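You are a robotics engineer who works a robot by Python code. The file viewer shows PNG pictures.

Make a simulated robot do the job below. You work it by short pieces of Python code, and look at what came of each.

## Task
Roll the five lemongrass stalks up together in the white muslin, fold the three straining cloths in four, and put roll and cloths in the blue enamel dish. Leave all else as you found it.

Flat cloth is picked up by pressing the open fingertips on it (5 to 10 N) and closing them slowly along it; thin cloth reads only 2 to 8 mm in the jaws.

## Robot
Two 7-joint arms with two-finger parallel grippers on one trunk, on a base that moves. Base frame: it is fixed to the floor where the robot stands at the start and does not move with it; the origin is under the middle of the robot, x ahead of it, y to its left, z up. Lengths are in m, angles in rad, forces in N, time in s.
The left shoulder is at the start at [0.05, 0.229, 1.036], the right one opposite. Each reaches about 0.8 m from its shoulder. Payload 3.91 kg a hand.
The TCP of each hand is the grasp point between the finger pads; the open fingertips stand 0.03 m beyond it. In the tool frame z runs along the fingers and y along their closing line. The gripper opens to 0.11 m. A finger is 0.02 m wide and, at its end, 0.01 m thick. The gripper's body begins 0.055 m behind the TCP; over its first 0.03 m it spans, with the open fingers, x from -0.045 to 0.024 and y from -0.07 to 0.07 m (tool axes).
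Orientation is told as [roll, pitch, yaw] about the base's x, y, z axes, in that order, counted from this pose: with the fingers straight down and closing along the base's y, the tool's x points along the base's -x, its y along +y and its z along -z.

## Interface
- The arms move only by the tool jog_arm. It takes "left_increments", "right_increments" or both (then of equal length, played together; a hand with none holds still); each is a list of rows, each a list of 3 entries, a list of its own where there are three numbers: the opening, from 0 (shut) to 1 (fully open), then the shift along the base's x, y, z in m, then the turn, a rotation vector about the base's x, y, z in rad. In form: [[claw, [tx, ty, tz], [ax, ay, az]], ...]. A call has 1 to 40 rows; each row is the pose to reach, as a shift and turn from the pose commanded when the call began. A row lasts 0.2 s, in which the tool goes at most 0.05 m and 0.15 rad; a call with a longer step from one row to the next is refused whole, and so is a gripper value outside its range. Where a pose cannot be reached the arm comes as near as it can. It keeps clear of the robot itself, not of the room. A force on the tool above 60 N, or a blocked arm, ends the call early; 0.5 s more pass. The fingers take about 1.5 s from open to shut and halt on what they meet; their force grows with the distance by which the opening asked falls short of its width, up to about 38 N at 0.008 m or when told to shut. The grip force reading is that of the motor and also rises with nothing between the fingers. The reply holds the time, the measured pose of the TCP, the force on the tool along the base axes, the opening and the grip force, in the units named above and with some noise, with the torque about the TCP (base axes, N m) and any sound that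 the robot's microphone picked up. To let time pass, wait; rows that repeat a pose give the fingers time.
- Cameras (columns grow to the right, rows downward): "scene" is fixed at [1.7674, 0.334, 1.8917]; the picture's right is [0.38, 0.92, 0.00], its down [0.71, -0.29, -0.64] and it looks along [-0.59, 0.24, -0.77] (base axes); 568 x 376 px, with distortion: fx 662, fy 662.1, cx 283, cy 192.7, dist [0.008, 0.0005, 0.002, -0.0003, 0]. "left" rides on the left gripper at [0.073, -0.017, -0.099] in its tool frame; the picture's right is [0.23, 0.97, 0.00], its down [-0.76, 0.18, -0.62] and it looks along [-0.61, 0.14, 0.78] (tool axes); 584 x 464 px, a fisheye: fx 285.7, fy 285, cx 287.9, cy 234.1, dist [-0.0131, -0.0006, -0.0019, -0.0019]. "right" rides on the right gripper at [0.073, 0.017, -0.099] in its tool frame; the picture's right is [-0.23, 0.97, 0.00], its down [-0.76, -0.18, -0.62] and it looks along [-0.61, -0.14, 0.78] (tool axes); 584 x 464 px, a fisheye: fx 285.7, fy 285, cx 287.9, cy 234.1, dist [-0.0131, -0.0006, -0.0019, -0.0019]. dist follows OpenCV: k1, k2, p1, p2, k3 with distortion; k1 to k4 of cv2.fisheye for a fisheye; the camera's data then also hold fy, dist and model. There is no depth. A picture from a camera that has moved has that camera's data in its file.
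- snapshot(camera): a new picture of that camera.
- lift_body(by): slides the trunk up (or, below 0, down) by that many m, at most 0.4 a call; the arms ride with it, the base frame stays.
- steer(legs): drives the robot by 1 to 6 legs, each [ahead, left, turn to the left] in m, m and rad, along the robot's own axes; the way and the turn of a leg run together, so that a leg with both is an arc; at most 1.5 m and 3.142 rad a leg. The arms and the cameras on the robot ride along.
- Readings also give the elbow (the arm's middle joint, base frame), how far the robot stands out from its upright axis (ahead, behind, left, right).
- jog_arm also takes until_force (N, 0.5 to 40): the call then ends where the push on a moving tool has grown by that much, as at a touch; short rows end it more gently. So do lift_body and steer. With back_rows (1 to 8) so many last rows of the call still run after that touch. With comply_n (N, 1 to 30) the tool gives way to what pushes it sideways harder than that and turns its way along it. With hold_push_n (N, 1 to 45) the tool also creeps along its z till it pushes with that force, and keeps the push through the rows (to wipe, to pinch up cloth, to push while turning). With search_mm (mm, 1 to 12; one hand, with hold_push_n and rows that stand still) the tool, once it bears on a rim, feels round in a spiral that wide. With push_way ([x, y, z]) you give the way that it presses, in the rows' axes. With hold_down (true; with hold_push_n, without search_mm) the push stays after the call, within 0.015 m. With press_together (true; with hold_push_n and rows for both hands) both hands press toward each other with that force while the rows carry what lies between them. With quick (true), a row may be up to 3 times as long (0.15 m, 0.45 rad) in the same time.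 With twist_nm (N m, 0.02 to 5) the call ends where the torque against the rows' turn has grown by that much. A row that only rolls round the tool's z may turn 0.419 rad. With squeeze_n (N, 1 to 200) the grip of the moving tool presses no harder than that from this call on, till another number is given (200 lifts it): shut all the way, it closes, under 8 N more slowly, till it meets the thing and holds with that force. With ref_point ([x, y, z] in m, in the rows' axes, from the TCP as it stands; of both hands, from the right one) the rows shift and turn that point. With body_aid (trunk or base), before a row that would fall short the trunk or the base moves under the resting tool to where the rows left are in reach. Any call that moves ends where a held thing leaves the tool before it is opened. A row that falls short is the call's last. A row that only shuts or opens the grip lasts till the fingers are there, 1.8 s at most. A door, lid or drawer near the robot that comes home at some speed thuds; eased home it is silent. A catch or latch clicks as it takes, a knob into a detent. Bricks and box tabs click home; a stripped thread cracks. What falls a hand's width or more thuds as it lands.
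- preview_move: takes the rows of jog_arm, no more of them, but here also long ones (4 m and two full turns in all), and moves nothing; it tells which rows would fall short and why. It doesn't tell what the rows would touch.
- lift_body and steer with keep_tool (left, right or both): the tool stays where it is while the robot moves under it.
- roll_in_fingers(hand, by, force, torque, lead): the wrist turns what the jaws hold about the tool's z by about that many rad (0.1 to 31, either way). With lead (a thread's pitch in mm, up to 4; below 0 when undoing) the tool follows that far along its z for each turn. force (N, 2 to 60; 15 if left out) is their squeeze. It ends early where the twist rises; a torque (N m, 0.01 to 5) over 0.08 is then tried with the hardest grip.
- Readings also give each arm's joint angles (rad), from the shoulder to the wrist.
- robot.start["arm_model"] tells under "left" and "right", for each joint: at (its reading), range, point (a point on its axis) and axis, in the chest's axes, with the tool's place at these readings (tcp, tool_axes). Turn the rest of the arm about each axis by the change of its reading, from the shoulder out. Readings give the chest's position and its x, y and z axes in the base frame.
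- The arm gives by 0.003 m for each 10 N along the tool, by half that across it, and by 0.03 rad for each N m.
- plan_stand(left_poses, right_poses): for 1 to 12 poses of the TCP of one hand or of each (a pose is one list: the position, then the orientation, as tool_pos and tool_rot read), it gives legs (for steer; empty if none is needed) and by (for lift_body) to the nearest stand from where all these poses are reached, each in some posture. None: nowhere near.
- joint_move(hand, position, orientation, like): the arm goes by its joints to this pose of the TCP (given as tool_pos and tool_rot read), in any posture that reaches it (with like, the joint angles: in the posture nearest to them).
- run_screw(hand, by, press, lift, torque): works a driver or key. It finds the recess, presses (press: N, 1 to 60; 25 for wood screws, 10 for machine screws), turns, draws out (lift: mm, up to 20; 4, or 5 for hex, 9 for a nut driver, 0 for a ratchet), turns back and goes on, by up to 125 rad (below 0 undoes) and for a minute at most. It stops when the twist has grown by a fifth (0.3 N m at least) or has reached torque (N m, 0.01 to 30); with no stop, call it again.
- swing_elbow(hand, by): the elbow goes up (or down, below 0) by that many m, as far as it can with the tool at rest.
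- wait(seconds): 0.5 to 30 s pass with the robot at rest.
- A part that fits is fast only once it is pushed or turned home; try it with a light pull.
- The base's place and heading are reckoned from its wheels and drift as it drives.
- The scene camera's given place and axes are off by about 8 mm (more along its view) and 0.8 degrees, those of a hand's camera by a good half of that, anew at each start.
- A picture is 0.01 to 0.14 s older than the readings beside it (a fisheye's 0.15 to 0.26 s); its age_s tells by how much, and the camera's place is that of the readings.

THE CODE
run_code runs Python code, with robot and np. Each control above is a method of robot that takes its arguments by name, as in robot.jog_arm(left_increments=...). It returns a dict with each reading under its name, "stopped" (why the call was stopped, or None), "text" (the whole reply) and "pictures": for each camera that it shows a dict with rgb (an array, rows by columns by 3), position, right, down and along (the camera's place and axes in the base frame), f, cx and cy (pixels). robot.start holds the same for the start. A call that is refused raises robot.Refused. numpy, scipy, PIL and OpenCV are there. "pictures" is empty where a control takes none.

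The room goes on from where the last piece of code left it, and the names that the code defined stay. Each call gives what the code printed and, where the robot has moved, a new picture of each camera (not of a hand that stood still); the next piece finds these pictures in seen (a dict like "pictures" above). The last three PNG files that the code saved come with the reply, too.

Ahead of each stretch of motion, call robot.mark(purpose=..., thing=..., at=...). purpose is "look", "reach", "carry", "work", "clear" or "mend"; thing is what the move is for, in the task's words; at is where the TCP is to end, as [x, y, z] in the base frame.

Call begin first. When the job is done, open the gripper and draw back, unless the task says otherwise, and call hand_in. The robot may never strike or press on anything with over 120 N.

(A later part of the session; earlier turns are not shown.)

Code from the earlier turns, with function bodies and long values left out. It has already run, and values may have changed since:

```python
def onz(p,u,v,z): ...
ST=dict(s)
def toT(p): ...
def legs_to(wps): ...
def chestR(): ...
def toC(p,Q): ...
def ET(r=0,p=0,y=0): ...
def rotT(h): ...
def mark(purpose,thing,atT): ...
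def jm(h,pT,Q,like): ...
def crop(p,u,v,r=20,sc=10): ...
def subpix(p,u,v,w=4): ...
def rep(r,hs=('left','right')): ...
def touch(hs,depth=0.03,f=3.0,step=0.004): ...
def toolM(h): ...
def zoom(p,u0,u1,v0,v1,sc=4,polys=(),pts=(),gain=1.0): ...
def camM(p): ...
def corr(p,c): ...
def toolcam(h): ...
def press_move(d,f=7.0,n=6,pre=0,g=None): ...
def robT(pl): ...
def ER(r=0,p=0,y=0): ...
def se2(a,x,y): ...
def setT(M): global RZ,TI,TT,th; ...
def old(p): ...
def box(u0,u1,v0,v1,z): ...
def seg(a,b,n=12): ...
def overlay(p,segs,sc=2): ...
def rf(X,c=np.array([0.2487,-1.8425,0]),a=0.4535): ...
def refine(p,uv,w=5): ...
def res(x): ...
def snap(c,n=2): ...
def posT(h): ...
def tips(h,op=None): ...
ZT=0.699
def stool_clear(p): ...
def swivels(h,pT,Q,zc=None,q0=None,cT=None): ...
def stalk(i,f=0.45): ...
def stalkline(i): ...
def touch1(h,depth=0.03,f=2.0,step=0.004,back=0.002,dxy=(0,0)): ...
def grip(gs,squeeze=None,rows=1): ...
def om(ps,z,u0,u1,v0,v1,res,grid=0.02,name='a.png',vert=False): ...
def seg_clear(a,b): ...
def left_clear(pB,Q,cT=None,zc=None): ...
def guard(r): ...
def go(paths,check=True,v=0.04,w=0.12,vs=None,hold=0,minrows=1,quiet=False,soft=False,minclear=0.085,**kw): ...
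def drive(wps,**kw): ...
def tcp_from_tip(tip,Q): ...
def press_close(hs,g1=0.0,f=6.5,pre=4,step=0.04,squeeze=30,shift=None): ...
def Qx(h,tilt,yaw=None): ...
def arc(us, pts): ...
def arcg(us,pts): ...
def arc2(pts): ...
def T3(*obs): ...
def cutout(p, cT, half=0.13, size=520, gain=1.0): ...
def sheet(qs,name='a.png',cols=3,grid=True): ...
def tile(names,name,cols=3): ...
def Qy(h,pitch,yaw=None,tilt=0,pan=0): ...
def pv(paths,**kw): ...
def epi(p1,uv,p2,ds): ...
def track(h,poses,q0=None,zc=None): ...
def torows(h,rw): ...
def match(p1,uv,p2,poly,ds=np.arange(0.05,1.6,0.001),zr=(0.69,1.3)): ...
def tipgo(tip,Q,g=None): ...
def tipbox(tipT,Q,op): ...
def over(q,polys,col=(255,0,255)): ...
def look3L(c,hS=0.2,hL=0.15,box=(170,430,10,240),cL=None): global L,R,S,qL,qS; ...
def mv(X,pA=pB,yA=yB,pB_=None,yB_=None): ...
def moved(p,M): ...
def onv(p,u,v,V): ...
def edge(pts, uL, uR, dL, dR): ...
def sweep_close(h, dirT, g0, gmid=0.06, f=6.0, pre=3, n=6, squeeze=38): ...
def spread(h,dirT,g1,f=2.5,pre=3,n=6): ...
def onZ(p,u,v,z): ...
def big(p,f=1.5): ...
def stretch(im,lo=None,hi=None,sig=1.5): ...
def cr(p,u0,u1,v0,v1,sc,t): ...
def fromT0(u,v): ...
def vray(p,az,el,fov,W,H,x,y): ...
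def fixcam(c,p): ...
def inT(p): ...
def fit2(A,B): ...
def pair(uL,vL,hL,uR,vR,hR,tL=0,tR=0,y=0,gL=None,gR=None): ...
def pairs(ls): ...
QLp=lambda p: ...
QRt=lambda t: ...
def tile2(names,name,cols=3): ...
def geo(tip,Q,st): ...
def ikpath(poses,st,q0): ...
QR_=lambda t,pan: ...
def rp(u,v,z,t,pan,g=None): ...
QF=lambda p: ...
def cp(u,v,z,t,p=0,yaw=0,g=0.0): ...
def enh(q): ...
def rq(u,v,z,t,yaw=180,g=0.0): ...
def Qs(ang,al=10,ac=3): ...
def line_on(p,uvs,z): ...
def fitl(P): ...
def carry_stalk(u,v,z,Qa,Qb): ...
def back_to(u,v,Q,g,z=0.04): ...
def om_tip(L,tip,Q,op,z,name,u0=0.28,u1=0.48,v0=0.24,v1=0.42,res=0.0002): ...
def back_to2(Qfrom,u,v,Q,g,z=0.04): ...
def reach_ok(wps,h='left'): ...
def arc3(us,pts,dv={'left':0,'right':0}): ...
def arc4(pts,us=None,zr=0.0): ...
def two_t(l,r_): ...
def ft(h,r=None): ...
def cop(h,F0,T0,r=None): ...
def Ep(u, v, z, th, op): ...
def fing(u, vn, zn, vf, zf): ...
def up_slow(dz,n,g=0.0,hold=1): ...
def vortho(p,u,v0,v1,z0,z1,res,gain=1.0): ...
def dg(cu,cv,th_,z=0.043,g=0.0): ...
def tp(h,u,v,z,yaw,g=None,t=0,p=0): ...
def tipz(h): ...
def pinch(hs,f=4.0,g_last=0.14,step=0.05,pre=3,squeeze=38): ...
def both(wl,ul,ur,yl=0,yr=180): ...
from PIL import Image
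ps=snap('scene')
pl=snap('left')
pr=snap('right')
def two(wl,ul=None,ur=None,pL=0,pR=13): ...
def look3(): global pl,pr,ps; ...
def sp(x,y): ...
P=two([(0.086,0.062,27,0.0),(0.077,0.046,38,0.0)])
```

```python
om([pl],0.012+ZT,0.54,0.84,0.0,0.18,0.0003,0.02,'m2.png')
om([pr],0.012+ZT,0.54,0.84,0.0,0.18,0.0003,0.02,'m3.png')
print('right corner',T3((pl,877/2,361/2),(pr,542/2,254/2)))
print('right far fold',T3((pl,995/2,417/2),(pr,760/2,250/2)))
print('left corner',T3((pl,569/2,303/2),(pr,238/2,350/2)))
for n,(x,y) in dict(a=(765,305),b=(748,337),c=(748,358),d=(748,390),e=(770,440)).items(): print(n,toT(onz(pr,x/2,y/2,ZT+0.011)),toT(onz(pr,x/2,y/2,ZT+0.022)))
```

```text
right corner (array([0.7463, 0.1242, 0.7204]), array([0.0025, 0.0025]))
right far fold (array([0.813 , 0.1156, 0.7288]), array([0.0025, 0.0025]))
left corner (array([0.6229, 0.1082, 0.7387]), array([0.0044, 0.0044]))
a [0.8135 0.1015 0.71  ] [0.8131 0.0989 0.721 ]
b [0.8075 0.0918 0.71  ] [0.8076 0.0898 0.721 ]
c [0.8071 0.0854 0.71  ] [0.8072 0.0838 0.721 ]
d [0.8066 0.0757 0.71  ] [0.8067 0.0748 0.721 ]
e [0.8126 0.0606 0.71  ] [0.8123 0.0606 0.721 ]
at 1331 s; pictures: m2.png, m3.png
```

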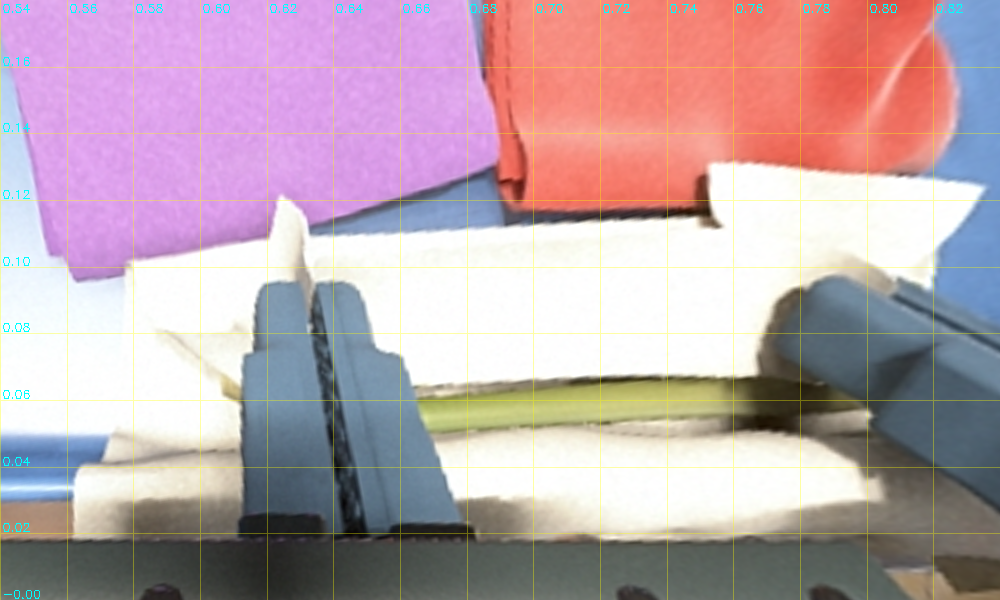

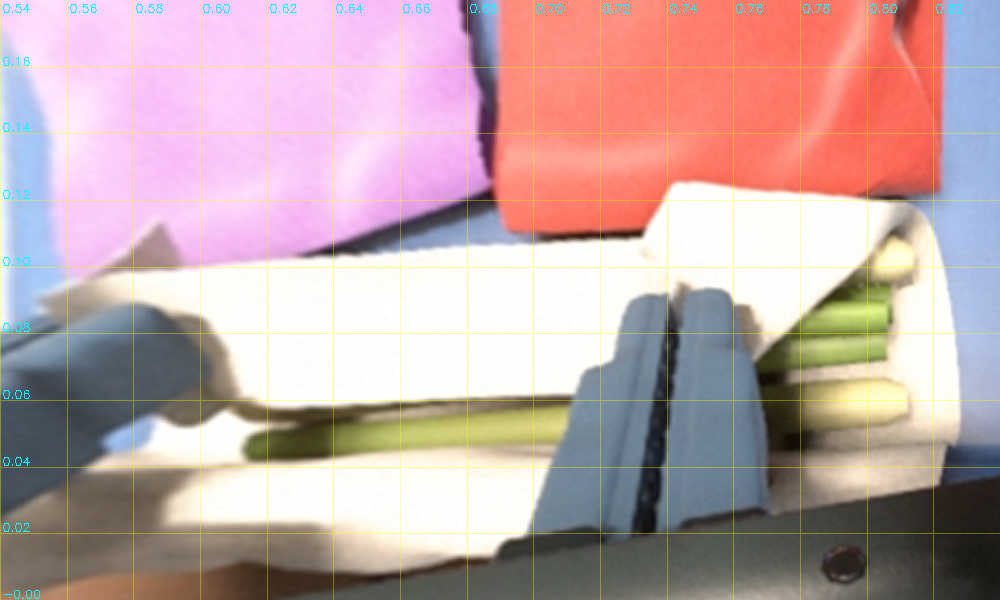

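```python
for th in (55,62,70):
    P=two([(0.075,0.056,(38+th)/2,0.0),(0.072,0.066,th,0.0)])
    print(th,end=' '); pv(P)
print(ST['left_joints'] if 'left_joints' in ST else [k for k in ST])
```

```text
55 4 rows; clear 0.14546250496658036 | every row is in reach
62 5 rows; clear 0.14564654584312223 | every row is in reach
70 6 rows; clear 0.14578464481738515 | every row is in reach
['stopped', 'text', 'clock', 'left_tool_pos', 'left_tool_rot', 'left_ft_force', 'left_torque', 'left_opening', 'left_finger_force', 'left_joint angles', 'left_elbow', 'right_tool_pos', 'right_tool_rot', 'right_ft_force', 'right_torque', 'right_opening', 'right_finger_force', 'right_joint angles', 'right_elbow', 'trunk travel left (down, up)', 'robot x, y, heading', 'stands out', 'chest position', 'chest axes', 'pictures', 'arm_model', "right joints allow a turn about the tool's z of", "left joints allow a turn about the tool's z of", 'cut short', 'stopped in row 5 (left hand)', 'left_mean force', 'right_mean force', 'a touch in row 6; it went on from row 8', 'a touch in row 7; it went on from row 8', 'the left forearm leant on something, up to 19 N', 'the left forearm leant on something, up to 21 N', 'stops so far', 'stopped in leg 1', 'the left forearm leant on something, up to 29 N', 'stopped in row 4 (left hand)', 'the left forearm leant on something, up to 23 N', 'a touch in row 4; it went on from row 5', 'stopped in row 13 (right hand)', 'stopped in row 7 (right hand)', 'stopped in row 4 (right hand)', 'a touch in row 4; it went on from row 6', 'stopped in row 11 (left hand)', 'left hand out of reach, approached as far as the arm can', 'a touch in row 4; it went on from row 9', 'a touch in row 3; it went on from row 8', 'stopped in row 2 (left hand)', 'a touch in row 5; it went on from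 row 9', 'stopped in row 6 (left hand)', 'stopped in row 13 (left hand)', 'stopped in row 10 (left hand)', 'stopped in row 8 (left hand)', 'stopped in row 8 (right hand)', 'stopped in row 6 (right hand)', 'stopped in row 9 (right hand)', 'a touch in row 6; it went on from row 7']
at 1331 s; pictures: scene
```

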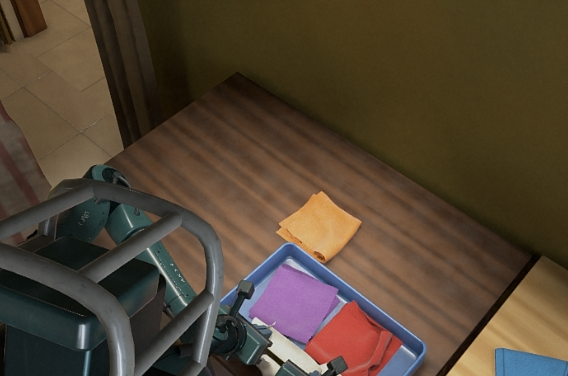

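```python
P=two([(0.075,0.056,47,0.0),(0.073,0.064,56,0.0),(0.071,0.071,66,0.0),(0.068,0.076,75,0.0)])
pv(P)
mark('work','white muslin',[0.627,0.04,ZT+0.088])
r=go(P,v=0.015,w=0.08)
look3()
```

```text
7 rows; clear 0.14550725611652526 | every row is in reach
t=1333.3 stopped=None
  left [0.6268 0.039  0.7883] [  0.9  74.9 -89. ] F [0.5, 1.2, -1.2] open 0.002 gf 38.5
  right [0.7654 0.0388 0.7823] [-13.4  74.9 -90.3] F [-0.4, -0.9, 0.3] open 0.002 gf 35.6
  # stops so far: 2
  elbows [ 0.3546 -0.075   0.944 ] [ 1.0748 -0.036   0.9332]
at 1333 s; pictures: scene, right, left, m1.png, m2.png, m3.png
```

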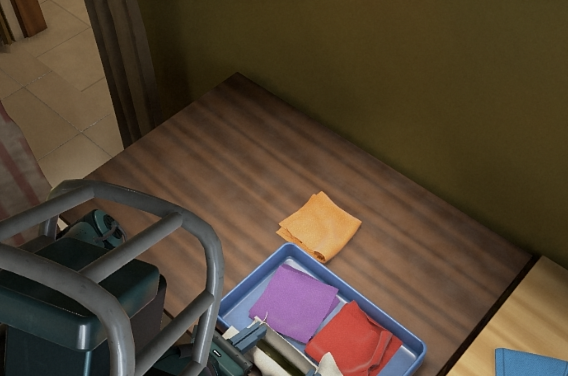

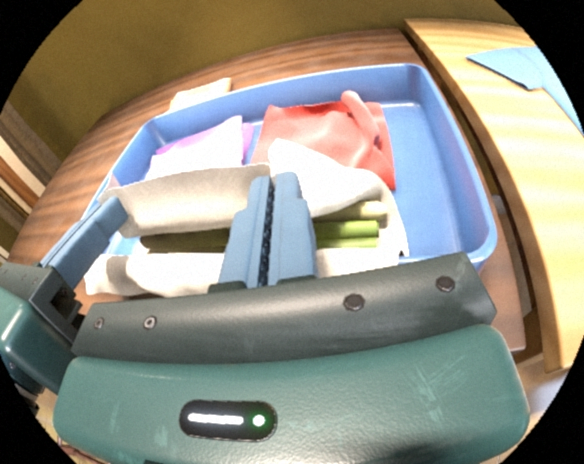

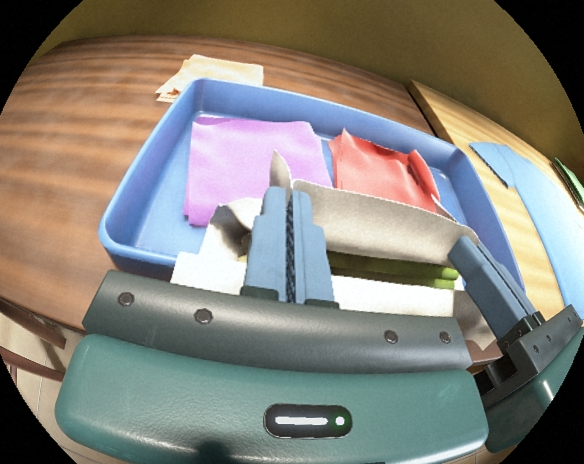

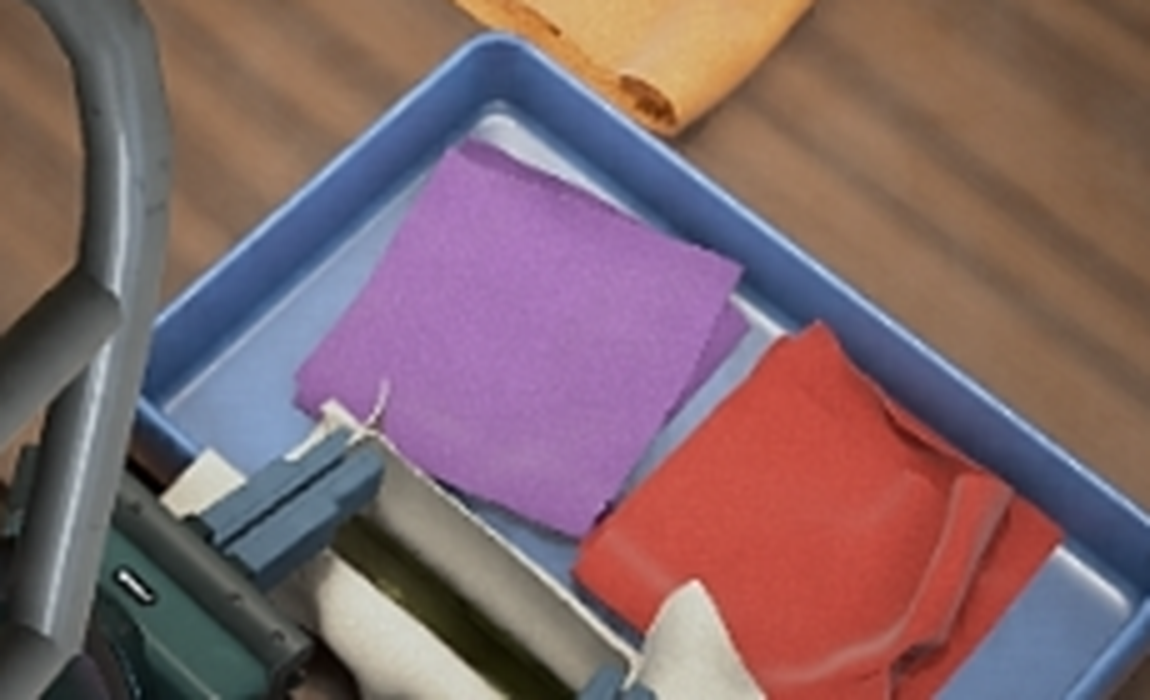

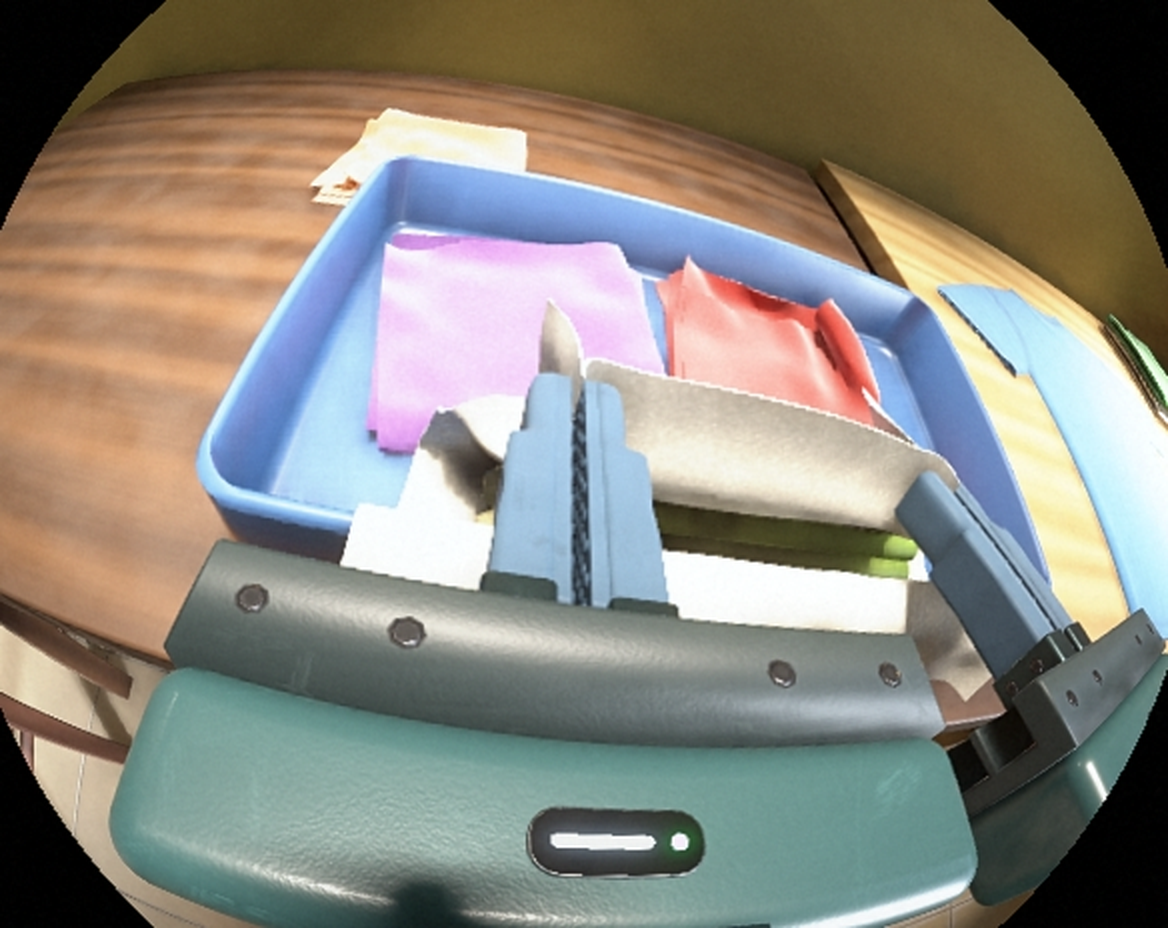

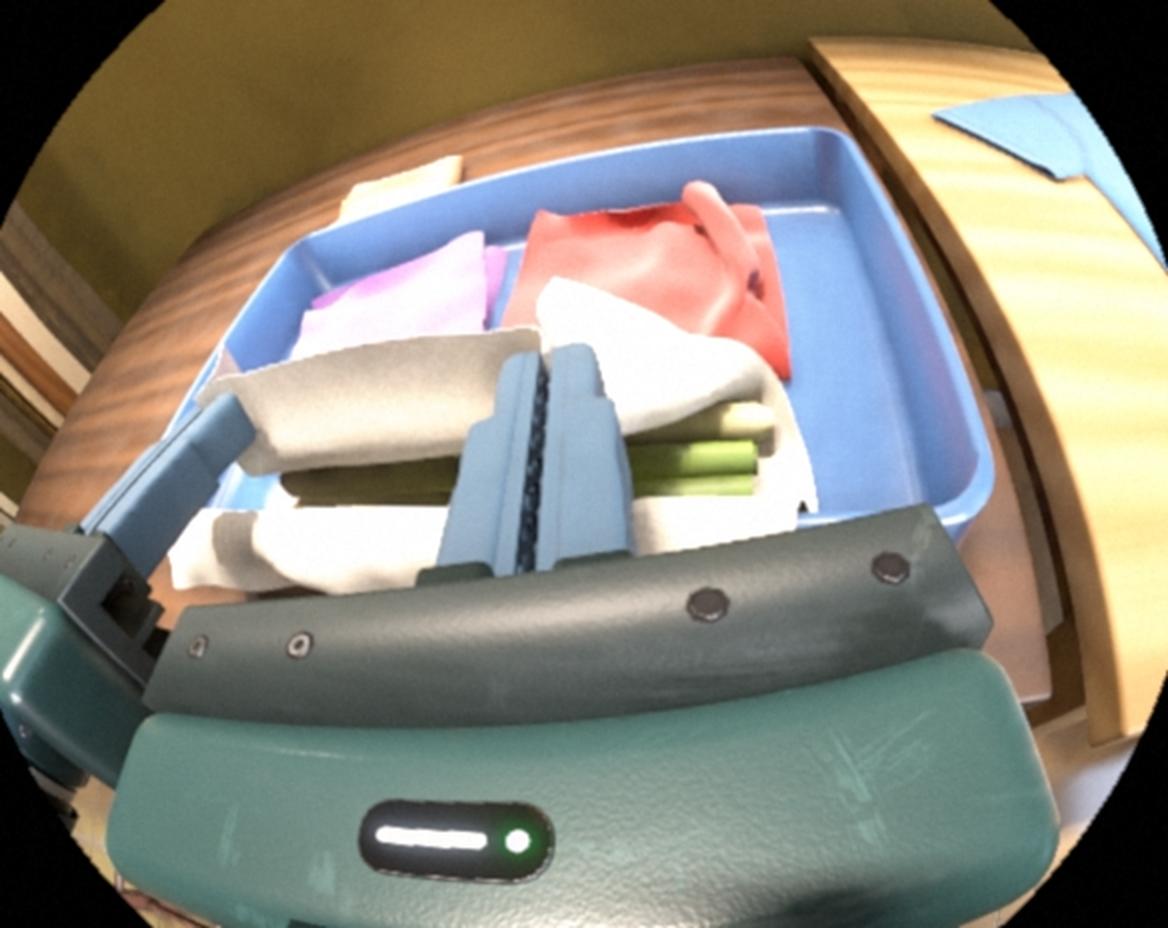

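```python
r=go(two([(0.061,0.077,75,0.0)]),v=0.01,quiet=True)
r=grip({'left':0.06,'right':0.06},squeeze=200)
look3()
```

```text
t=1334.8 stopped=None
  left [0.6261 0.0325 0.7888] [ -0.6  75.2 -90.6] F [-0.6, 0.1, -1.0] open 0.0056 gf 0.1
  right [0.7659 0.0331 0.7839] [-13.6  74.9 -91. ] F [0.9, 0.1, 0.4] open 0.0056 gf 0.2
  # stops so far: 2
at 1335 s; pictures: scene, right, left, m1.png, m2.png, m3.png
```

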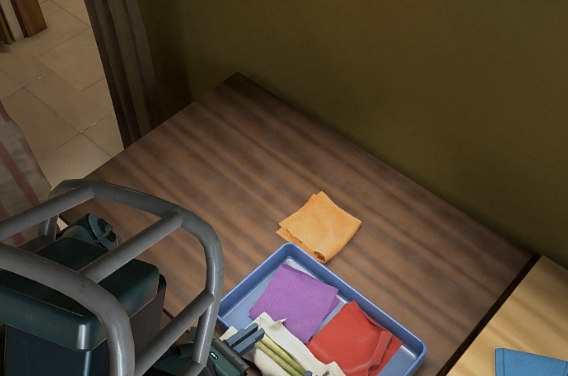

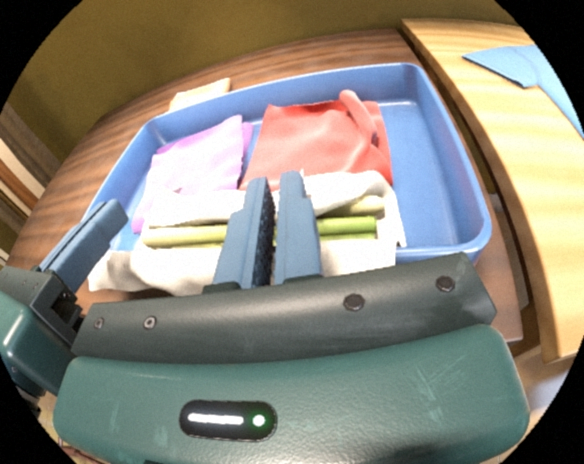

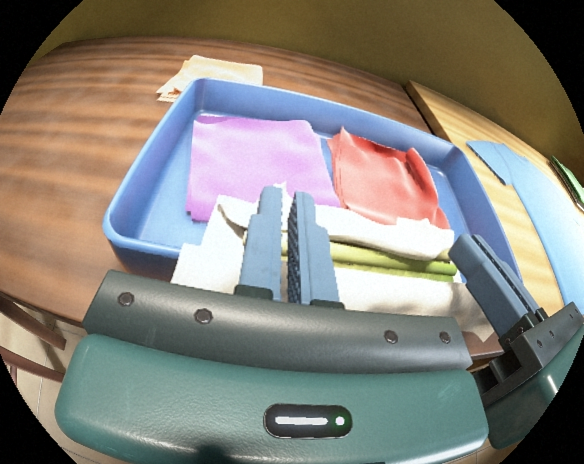

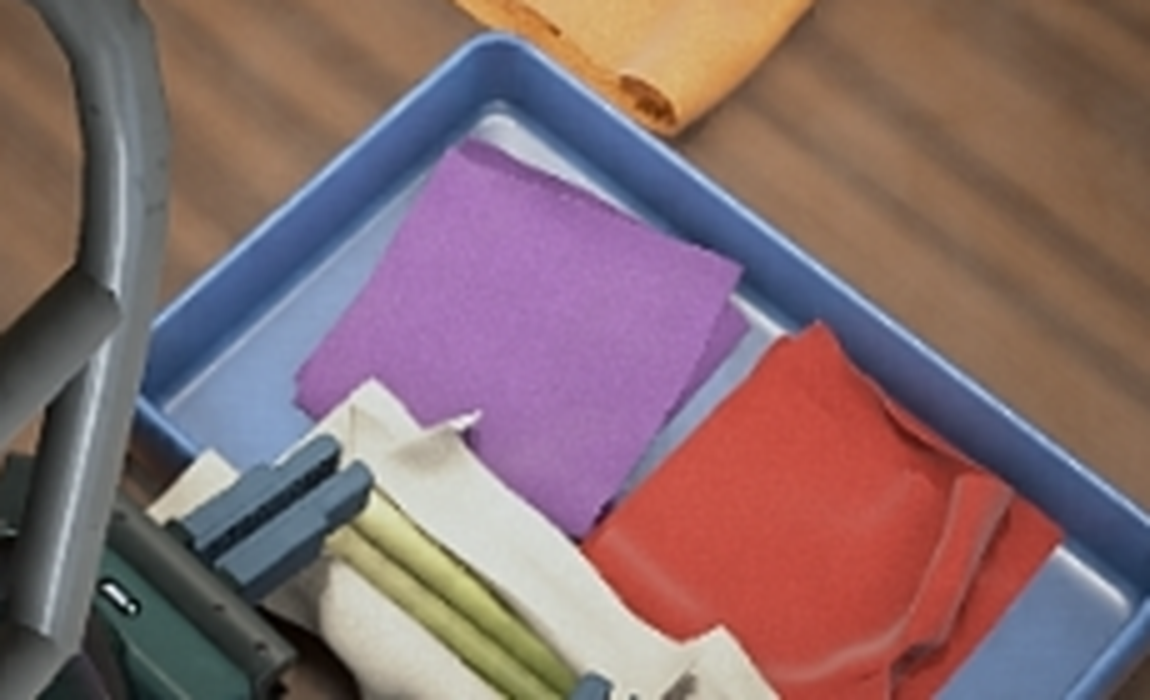

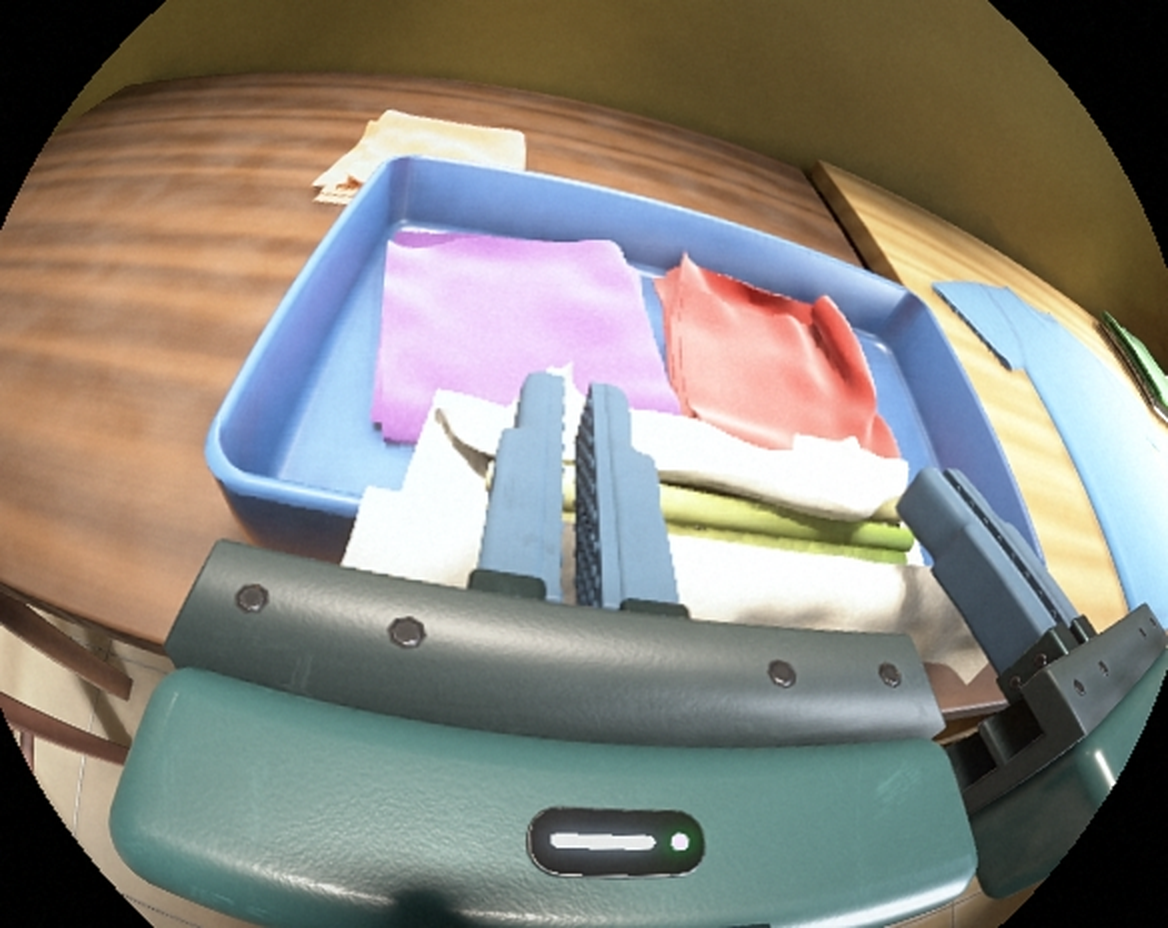

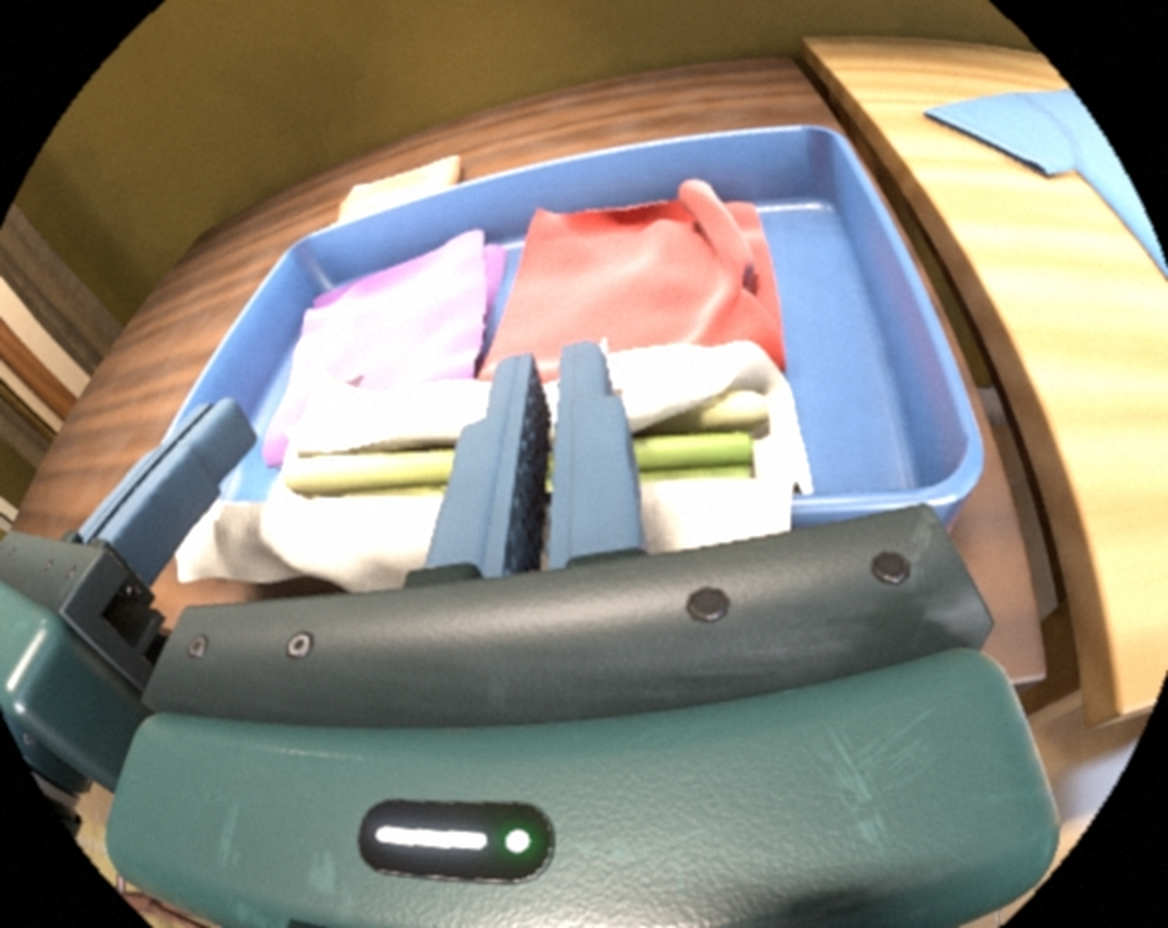

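```python
mark('mend','white muslin',[0.627,0.14,ZT+0.11])
P=two([(0.070,0.088,66,0.1),(0.10,0.092,35,0.3),(0.135,0.080,8,0.45)],ul=0.622,ur=0.768)
pv(P)
r=go(P,v=0.03,w=0.13)
look3()
om([pl,pr],0.02+ZT,0.54,0.86,0.02,0.18,0.0003,0.02,'m1.png',vert=True)
```

```text
11 rows; clear 0.1371856291285069 | every row is in reach
t=1337.8 stopped=None
  left [0.6224 0.1306 0.8134] [ -0.1   7.9 -90. ] F [-0.4, -0.4, -0.6] open 0.0476 gf 0.1
  right [0.7742 0.1312 0.808 ] [-13.    8.3 -89.9] F [1.0, 0.1, 0.5] open 0.0476 gf 0.0
  # stops so far: 2
  elbows [ 0.3487 -0.0149  1.0321] [1.106  0.0142 1.0329]
at 1338 s; pictures: scene, right, left, m2.png, m3.png, m1.png
```

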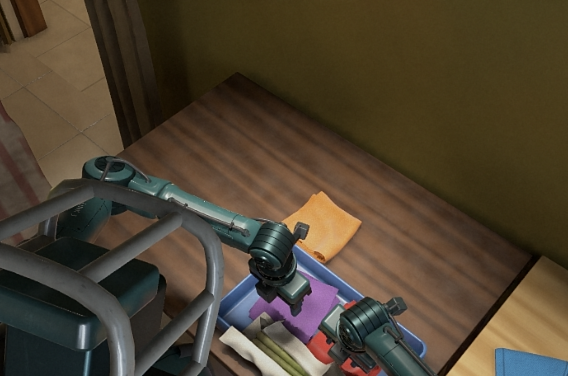

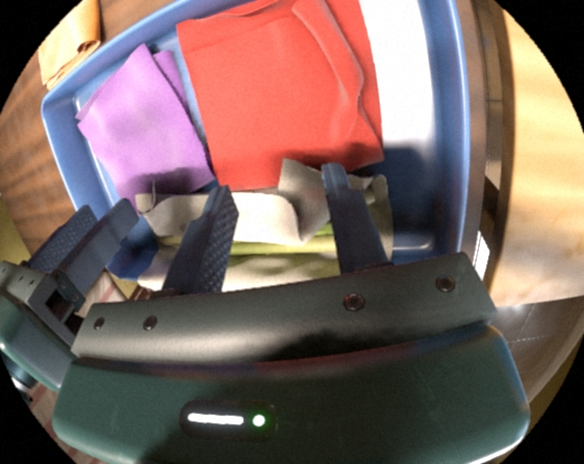

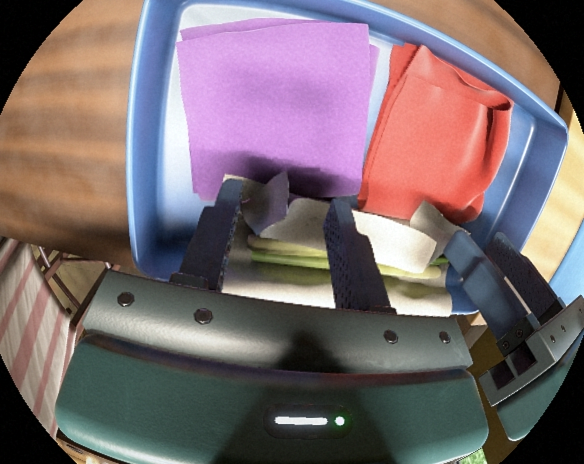

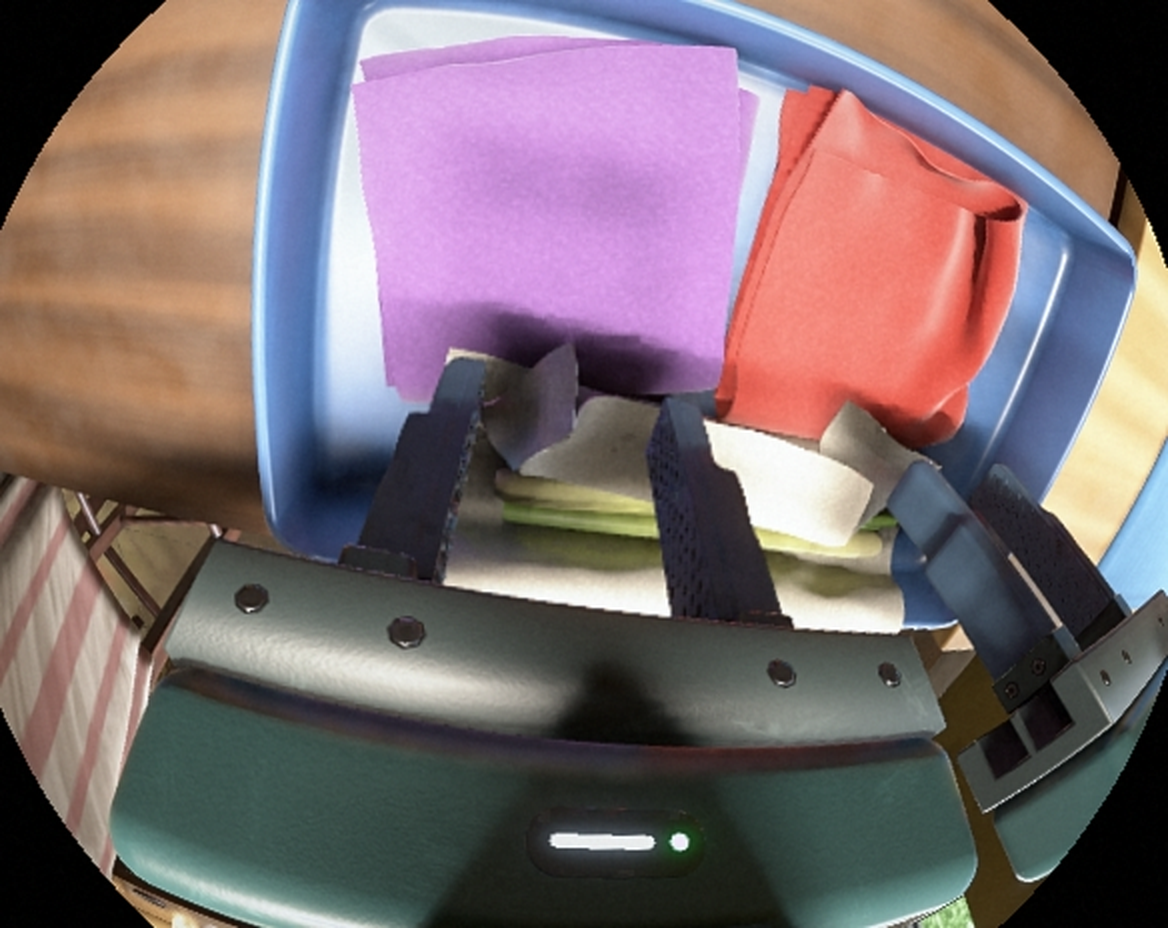

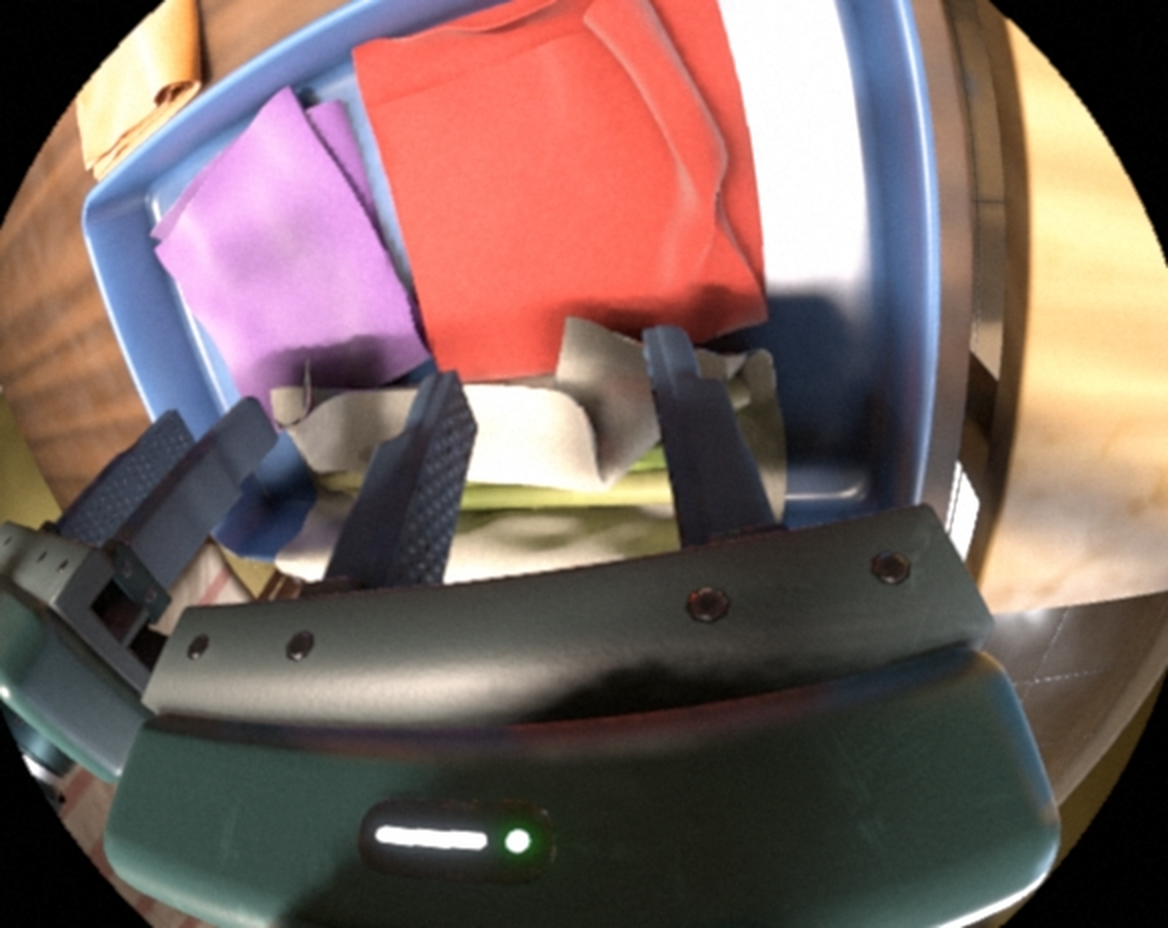

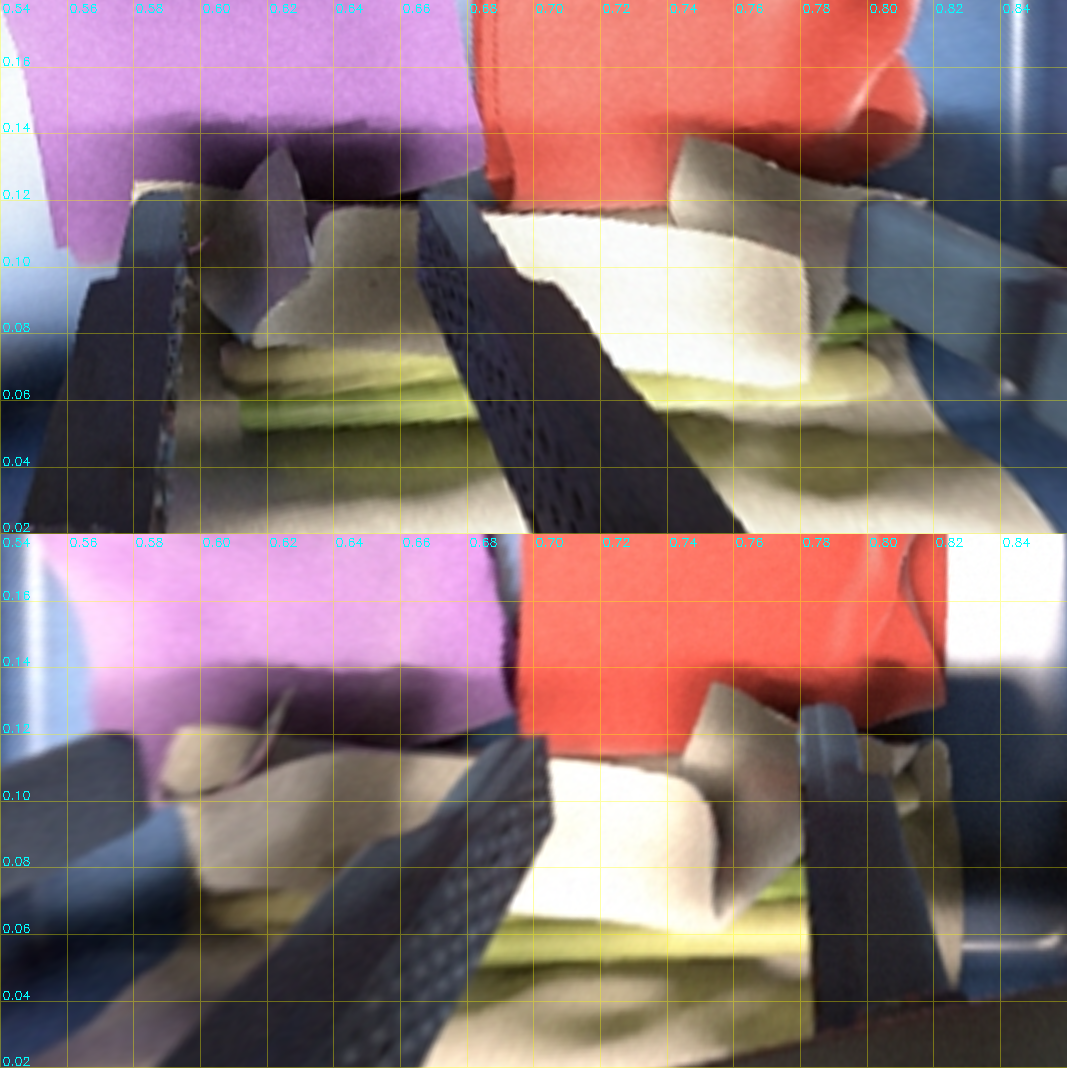

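```python
pts={'Lcorner':((571,343),(310,357)),'L U':((518,470),(315,473)),'L crease edge':((572,432),(285,428)),'R U':((845,545),(604,490)),'R crease edge':((873,485),(592,420)),'Rcorner':((848,402),(567,318)),'far-left fold':((449,348),(273,390)),'far-right fold':((940,468),(768,352)),'near stalk right':((880,547),(745,495))}
for k,(a,b) in pts.items():
    X,e=T3((pl,a[0]/2-.5,a[1]/2-.5),(pr,b[0]/2-.5,b[1]/2-.5)); print(k,X[:2],round(X[2]-ZT,4),e)
Image.fromarray(np.clip(ps['rgb'][286:376,200:350]*1.3,0,255).astype(np.uint8)).resize((1200,720),Image.BICUBIC).save('m1.png')
Image.fromarray(np.clip(pl['rgb'][160:300,200:480]*1.3,0,255).astype(np.uint8)).resize((1400,700),Image.BICUBIC).save('m2.png')
Image.fromarray(np.clip(pr['rgb'][145:285,125:405]*1.3,0,255).astype(np.uint8)).resize((1400,700),Image.BICUBIC).save('m3.png')
```

```text
Lcorner [0.6252 0.1344] 0.0158 [0.0004 0.0004]
L U [0.6144 0.0818] 0.0307 [0.0021 0.0021]
L crease edge [0.6291 0.1145] 0.0503 [0.0002 0.0002]
R U [0.7628 0.0792] 0.0434 [0.0017 0.0017]
R crease edge [0.763  0.1087] 0.0418 [0.0035 0.0035]
Rcorner [0.7514 0.135 ] 0.0129 [0.0017 0.0017]
far-left fold [0.5778 0.1182] 0.0043 [0.0017 0.0017]
far-right fold [0.823  0.1163] 0.0146 [0.0009 0.0009]
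near stalk right [0.812  0.0601] 0.0158 [0.0043 0.0043]
at 1338 s; pictures: m1.png, m2.png, m3.png
```

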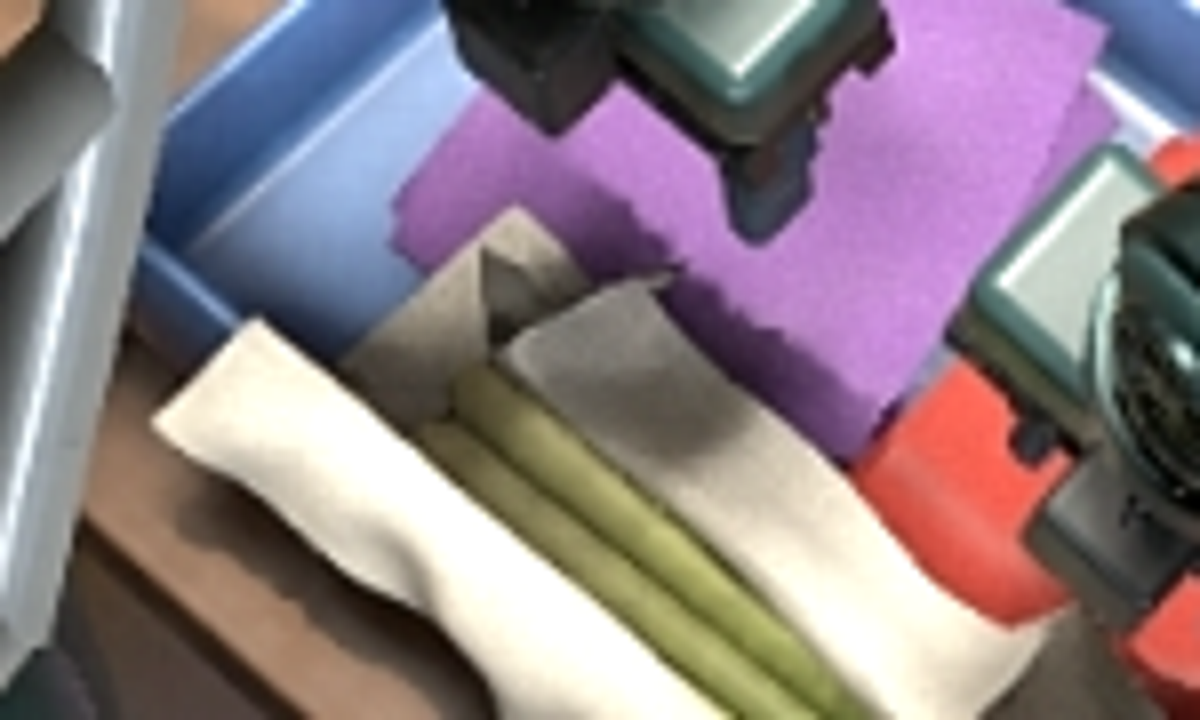

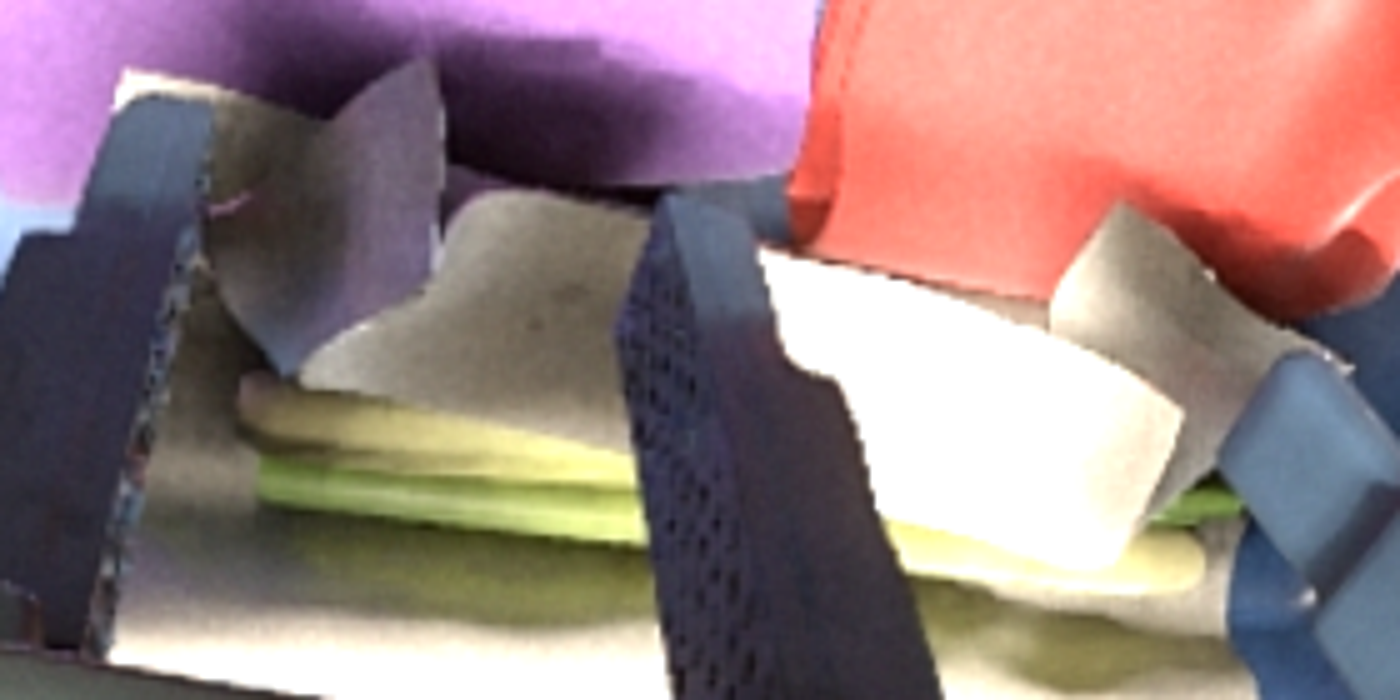

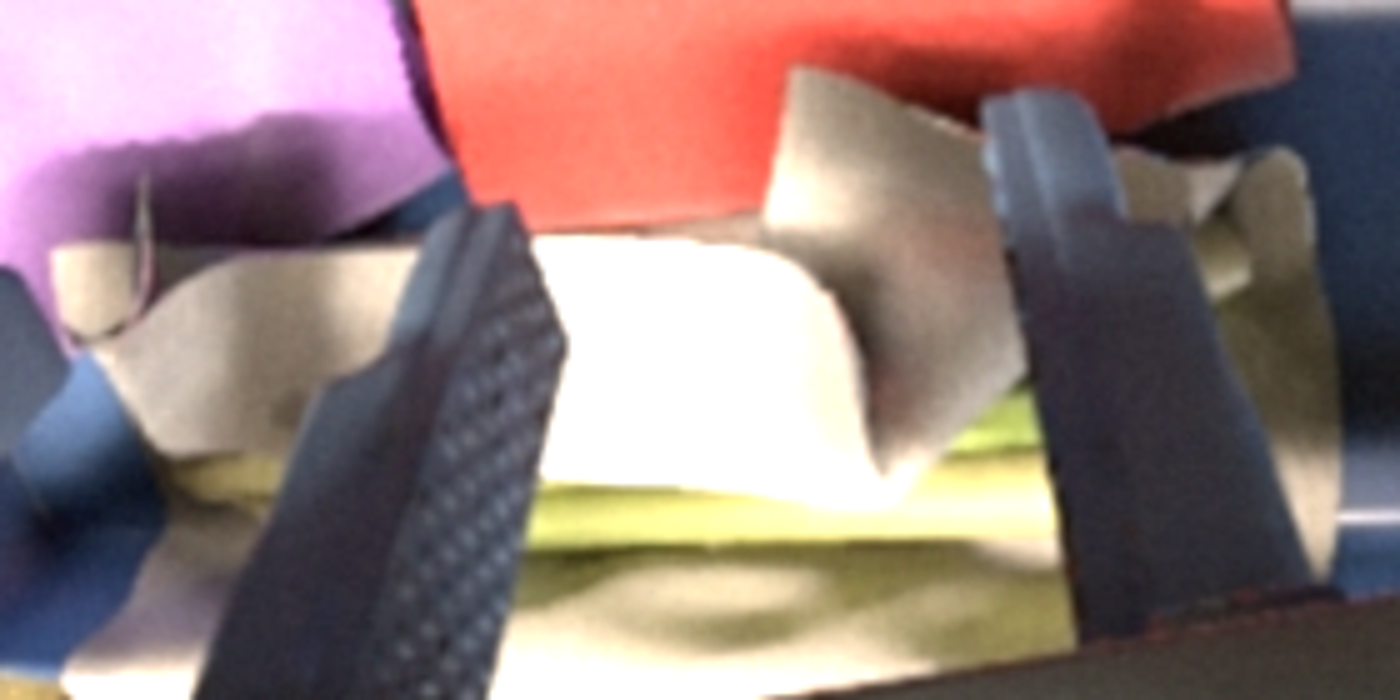

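```python
mark('mend','white muslin',[0.645,0.062,ZT+0.065])
kw=dict(ul=0.646,ur=0.741,pL=-18,pR=18)
P1=two([(0.148,0.055,2,0.15),(0.142,0.031,0,0.08)],**kw)
pv(P1)
r=go(P1,v=0.025,quiet=True)
P2=two([(0.122,0.031,0,0.08),(0.100,0.040,0,0.08),(0.078,0.041,0,0.08),(0.063,0.036,0,0.08)],**kw)
r=go(P2,v=0.012)
look3()
```

```text
5 rows; clear 0.161194016914784 | every row is in reach
t=1341.2 stopped=None
  left [0.6357 0.0626 0.7687] [ 18.   -0.1 -89.9] F [-0.3, -0.4, -0.5] open 0.0084 gf 0.1
  right [0.7505 0.0624 0.7638] [-17.9   0.1 -90. ] F [1.2, 0.4, 0.2] open 0.0084 gf 0.0
  # stops so far: 2
  elbows [ 0.3111 -0.0669  1.002 ] [ 1.1027 -0.0008  0.999 ]
at 1341 s; pictures: scene, right, left, m1.png, m2.png, m3.png
```

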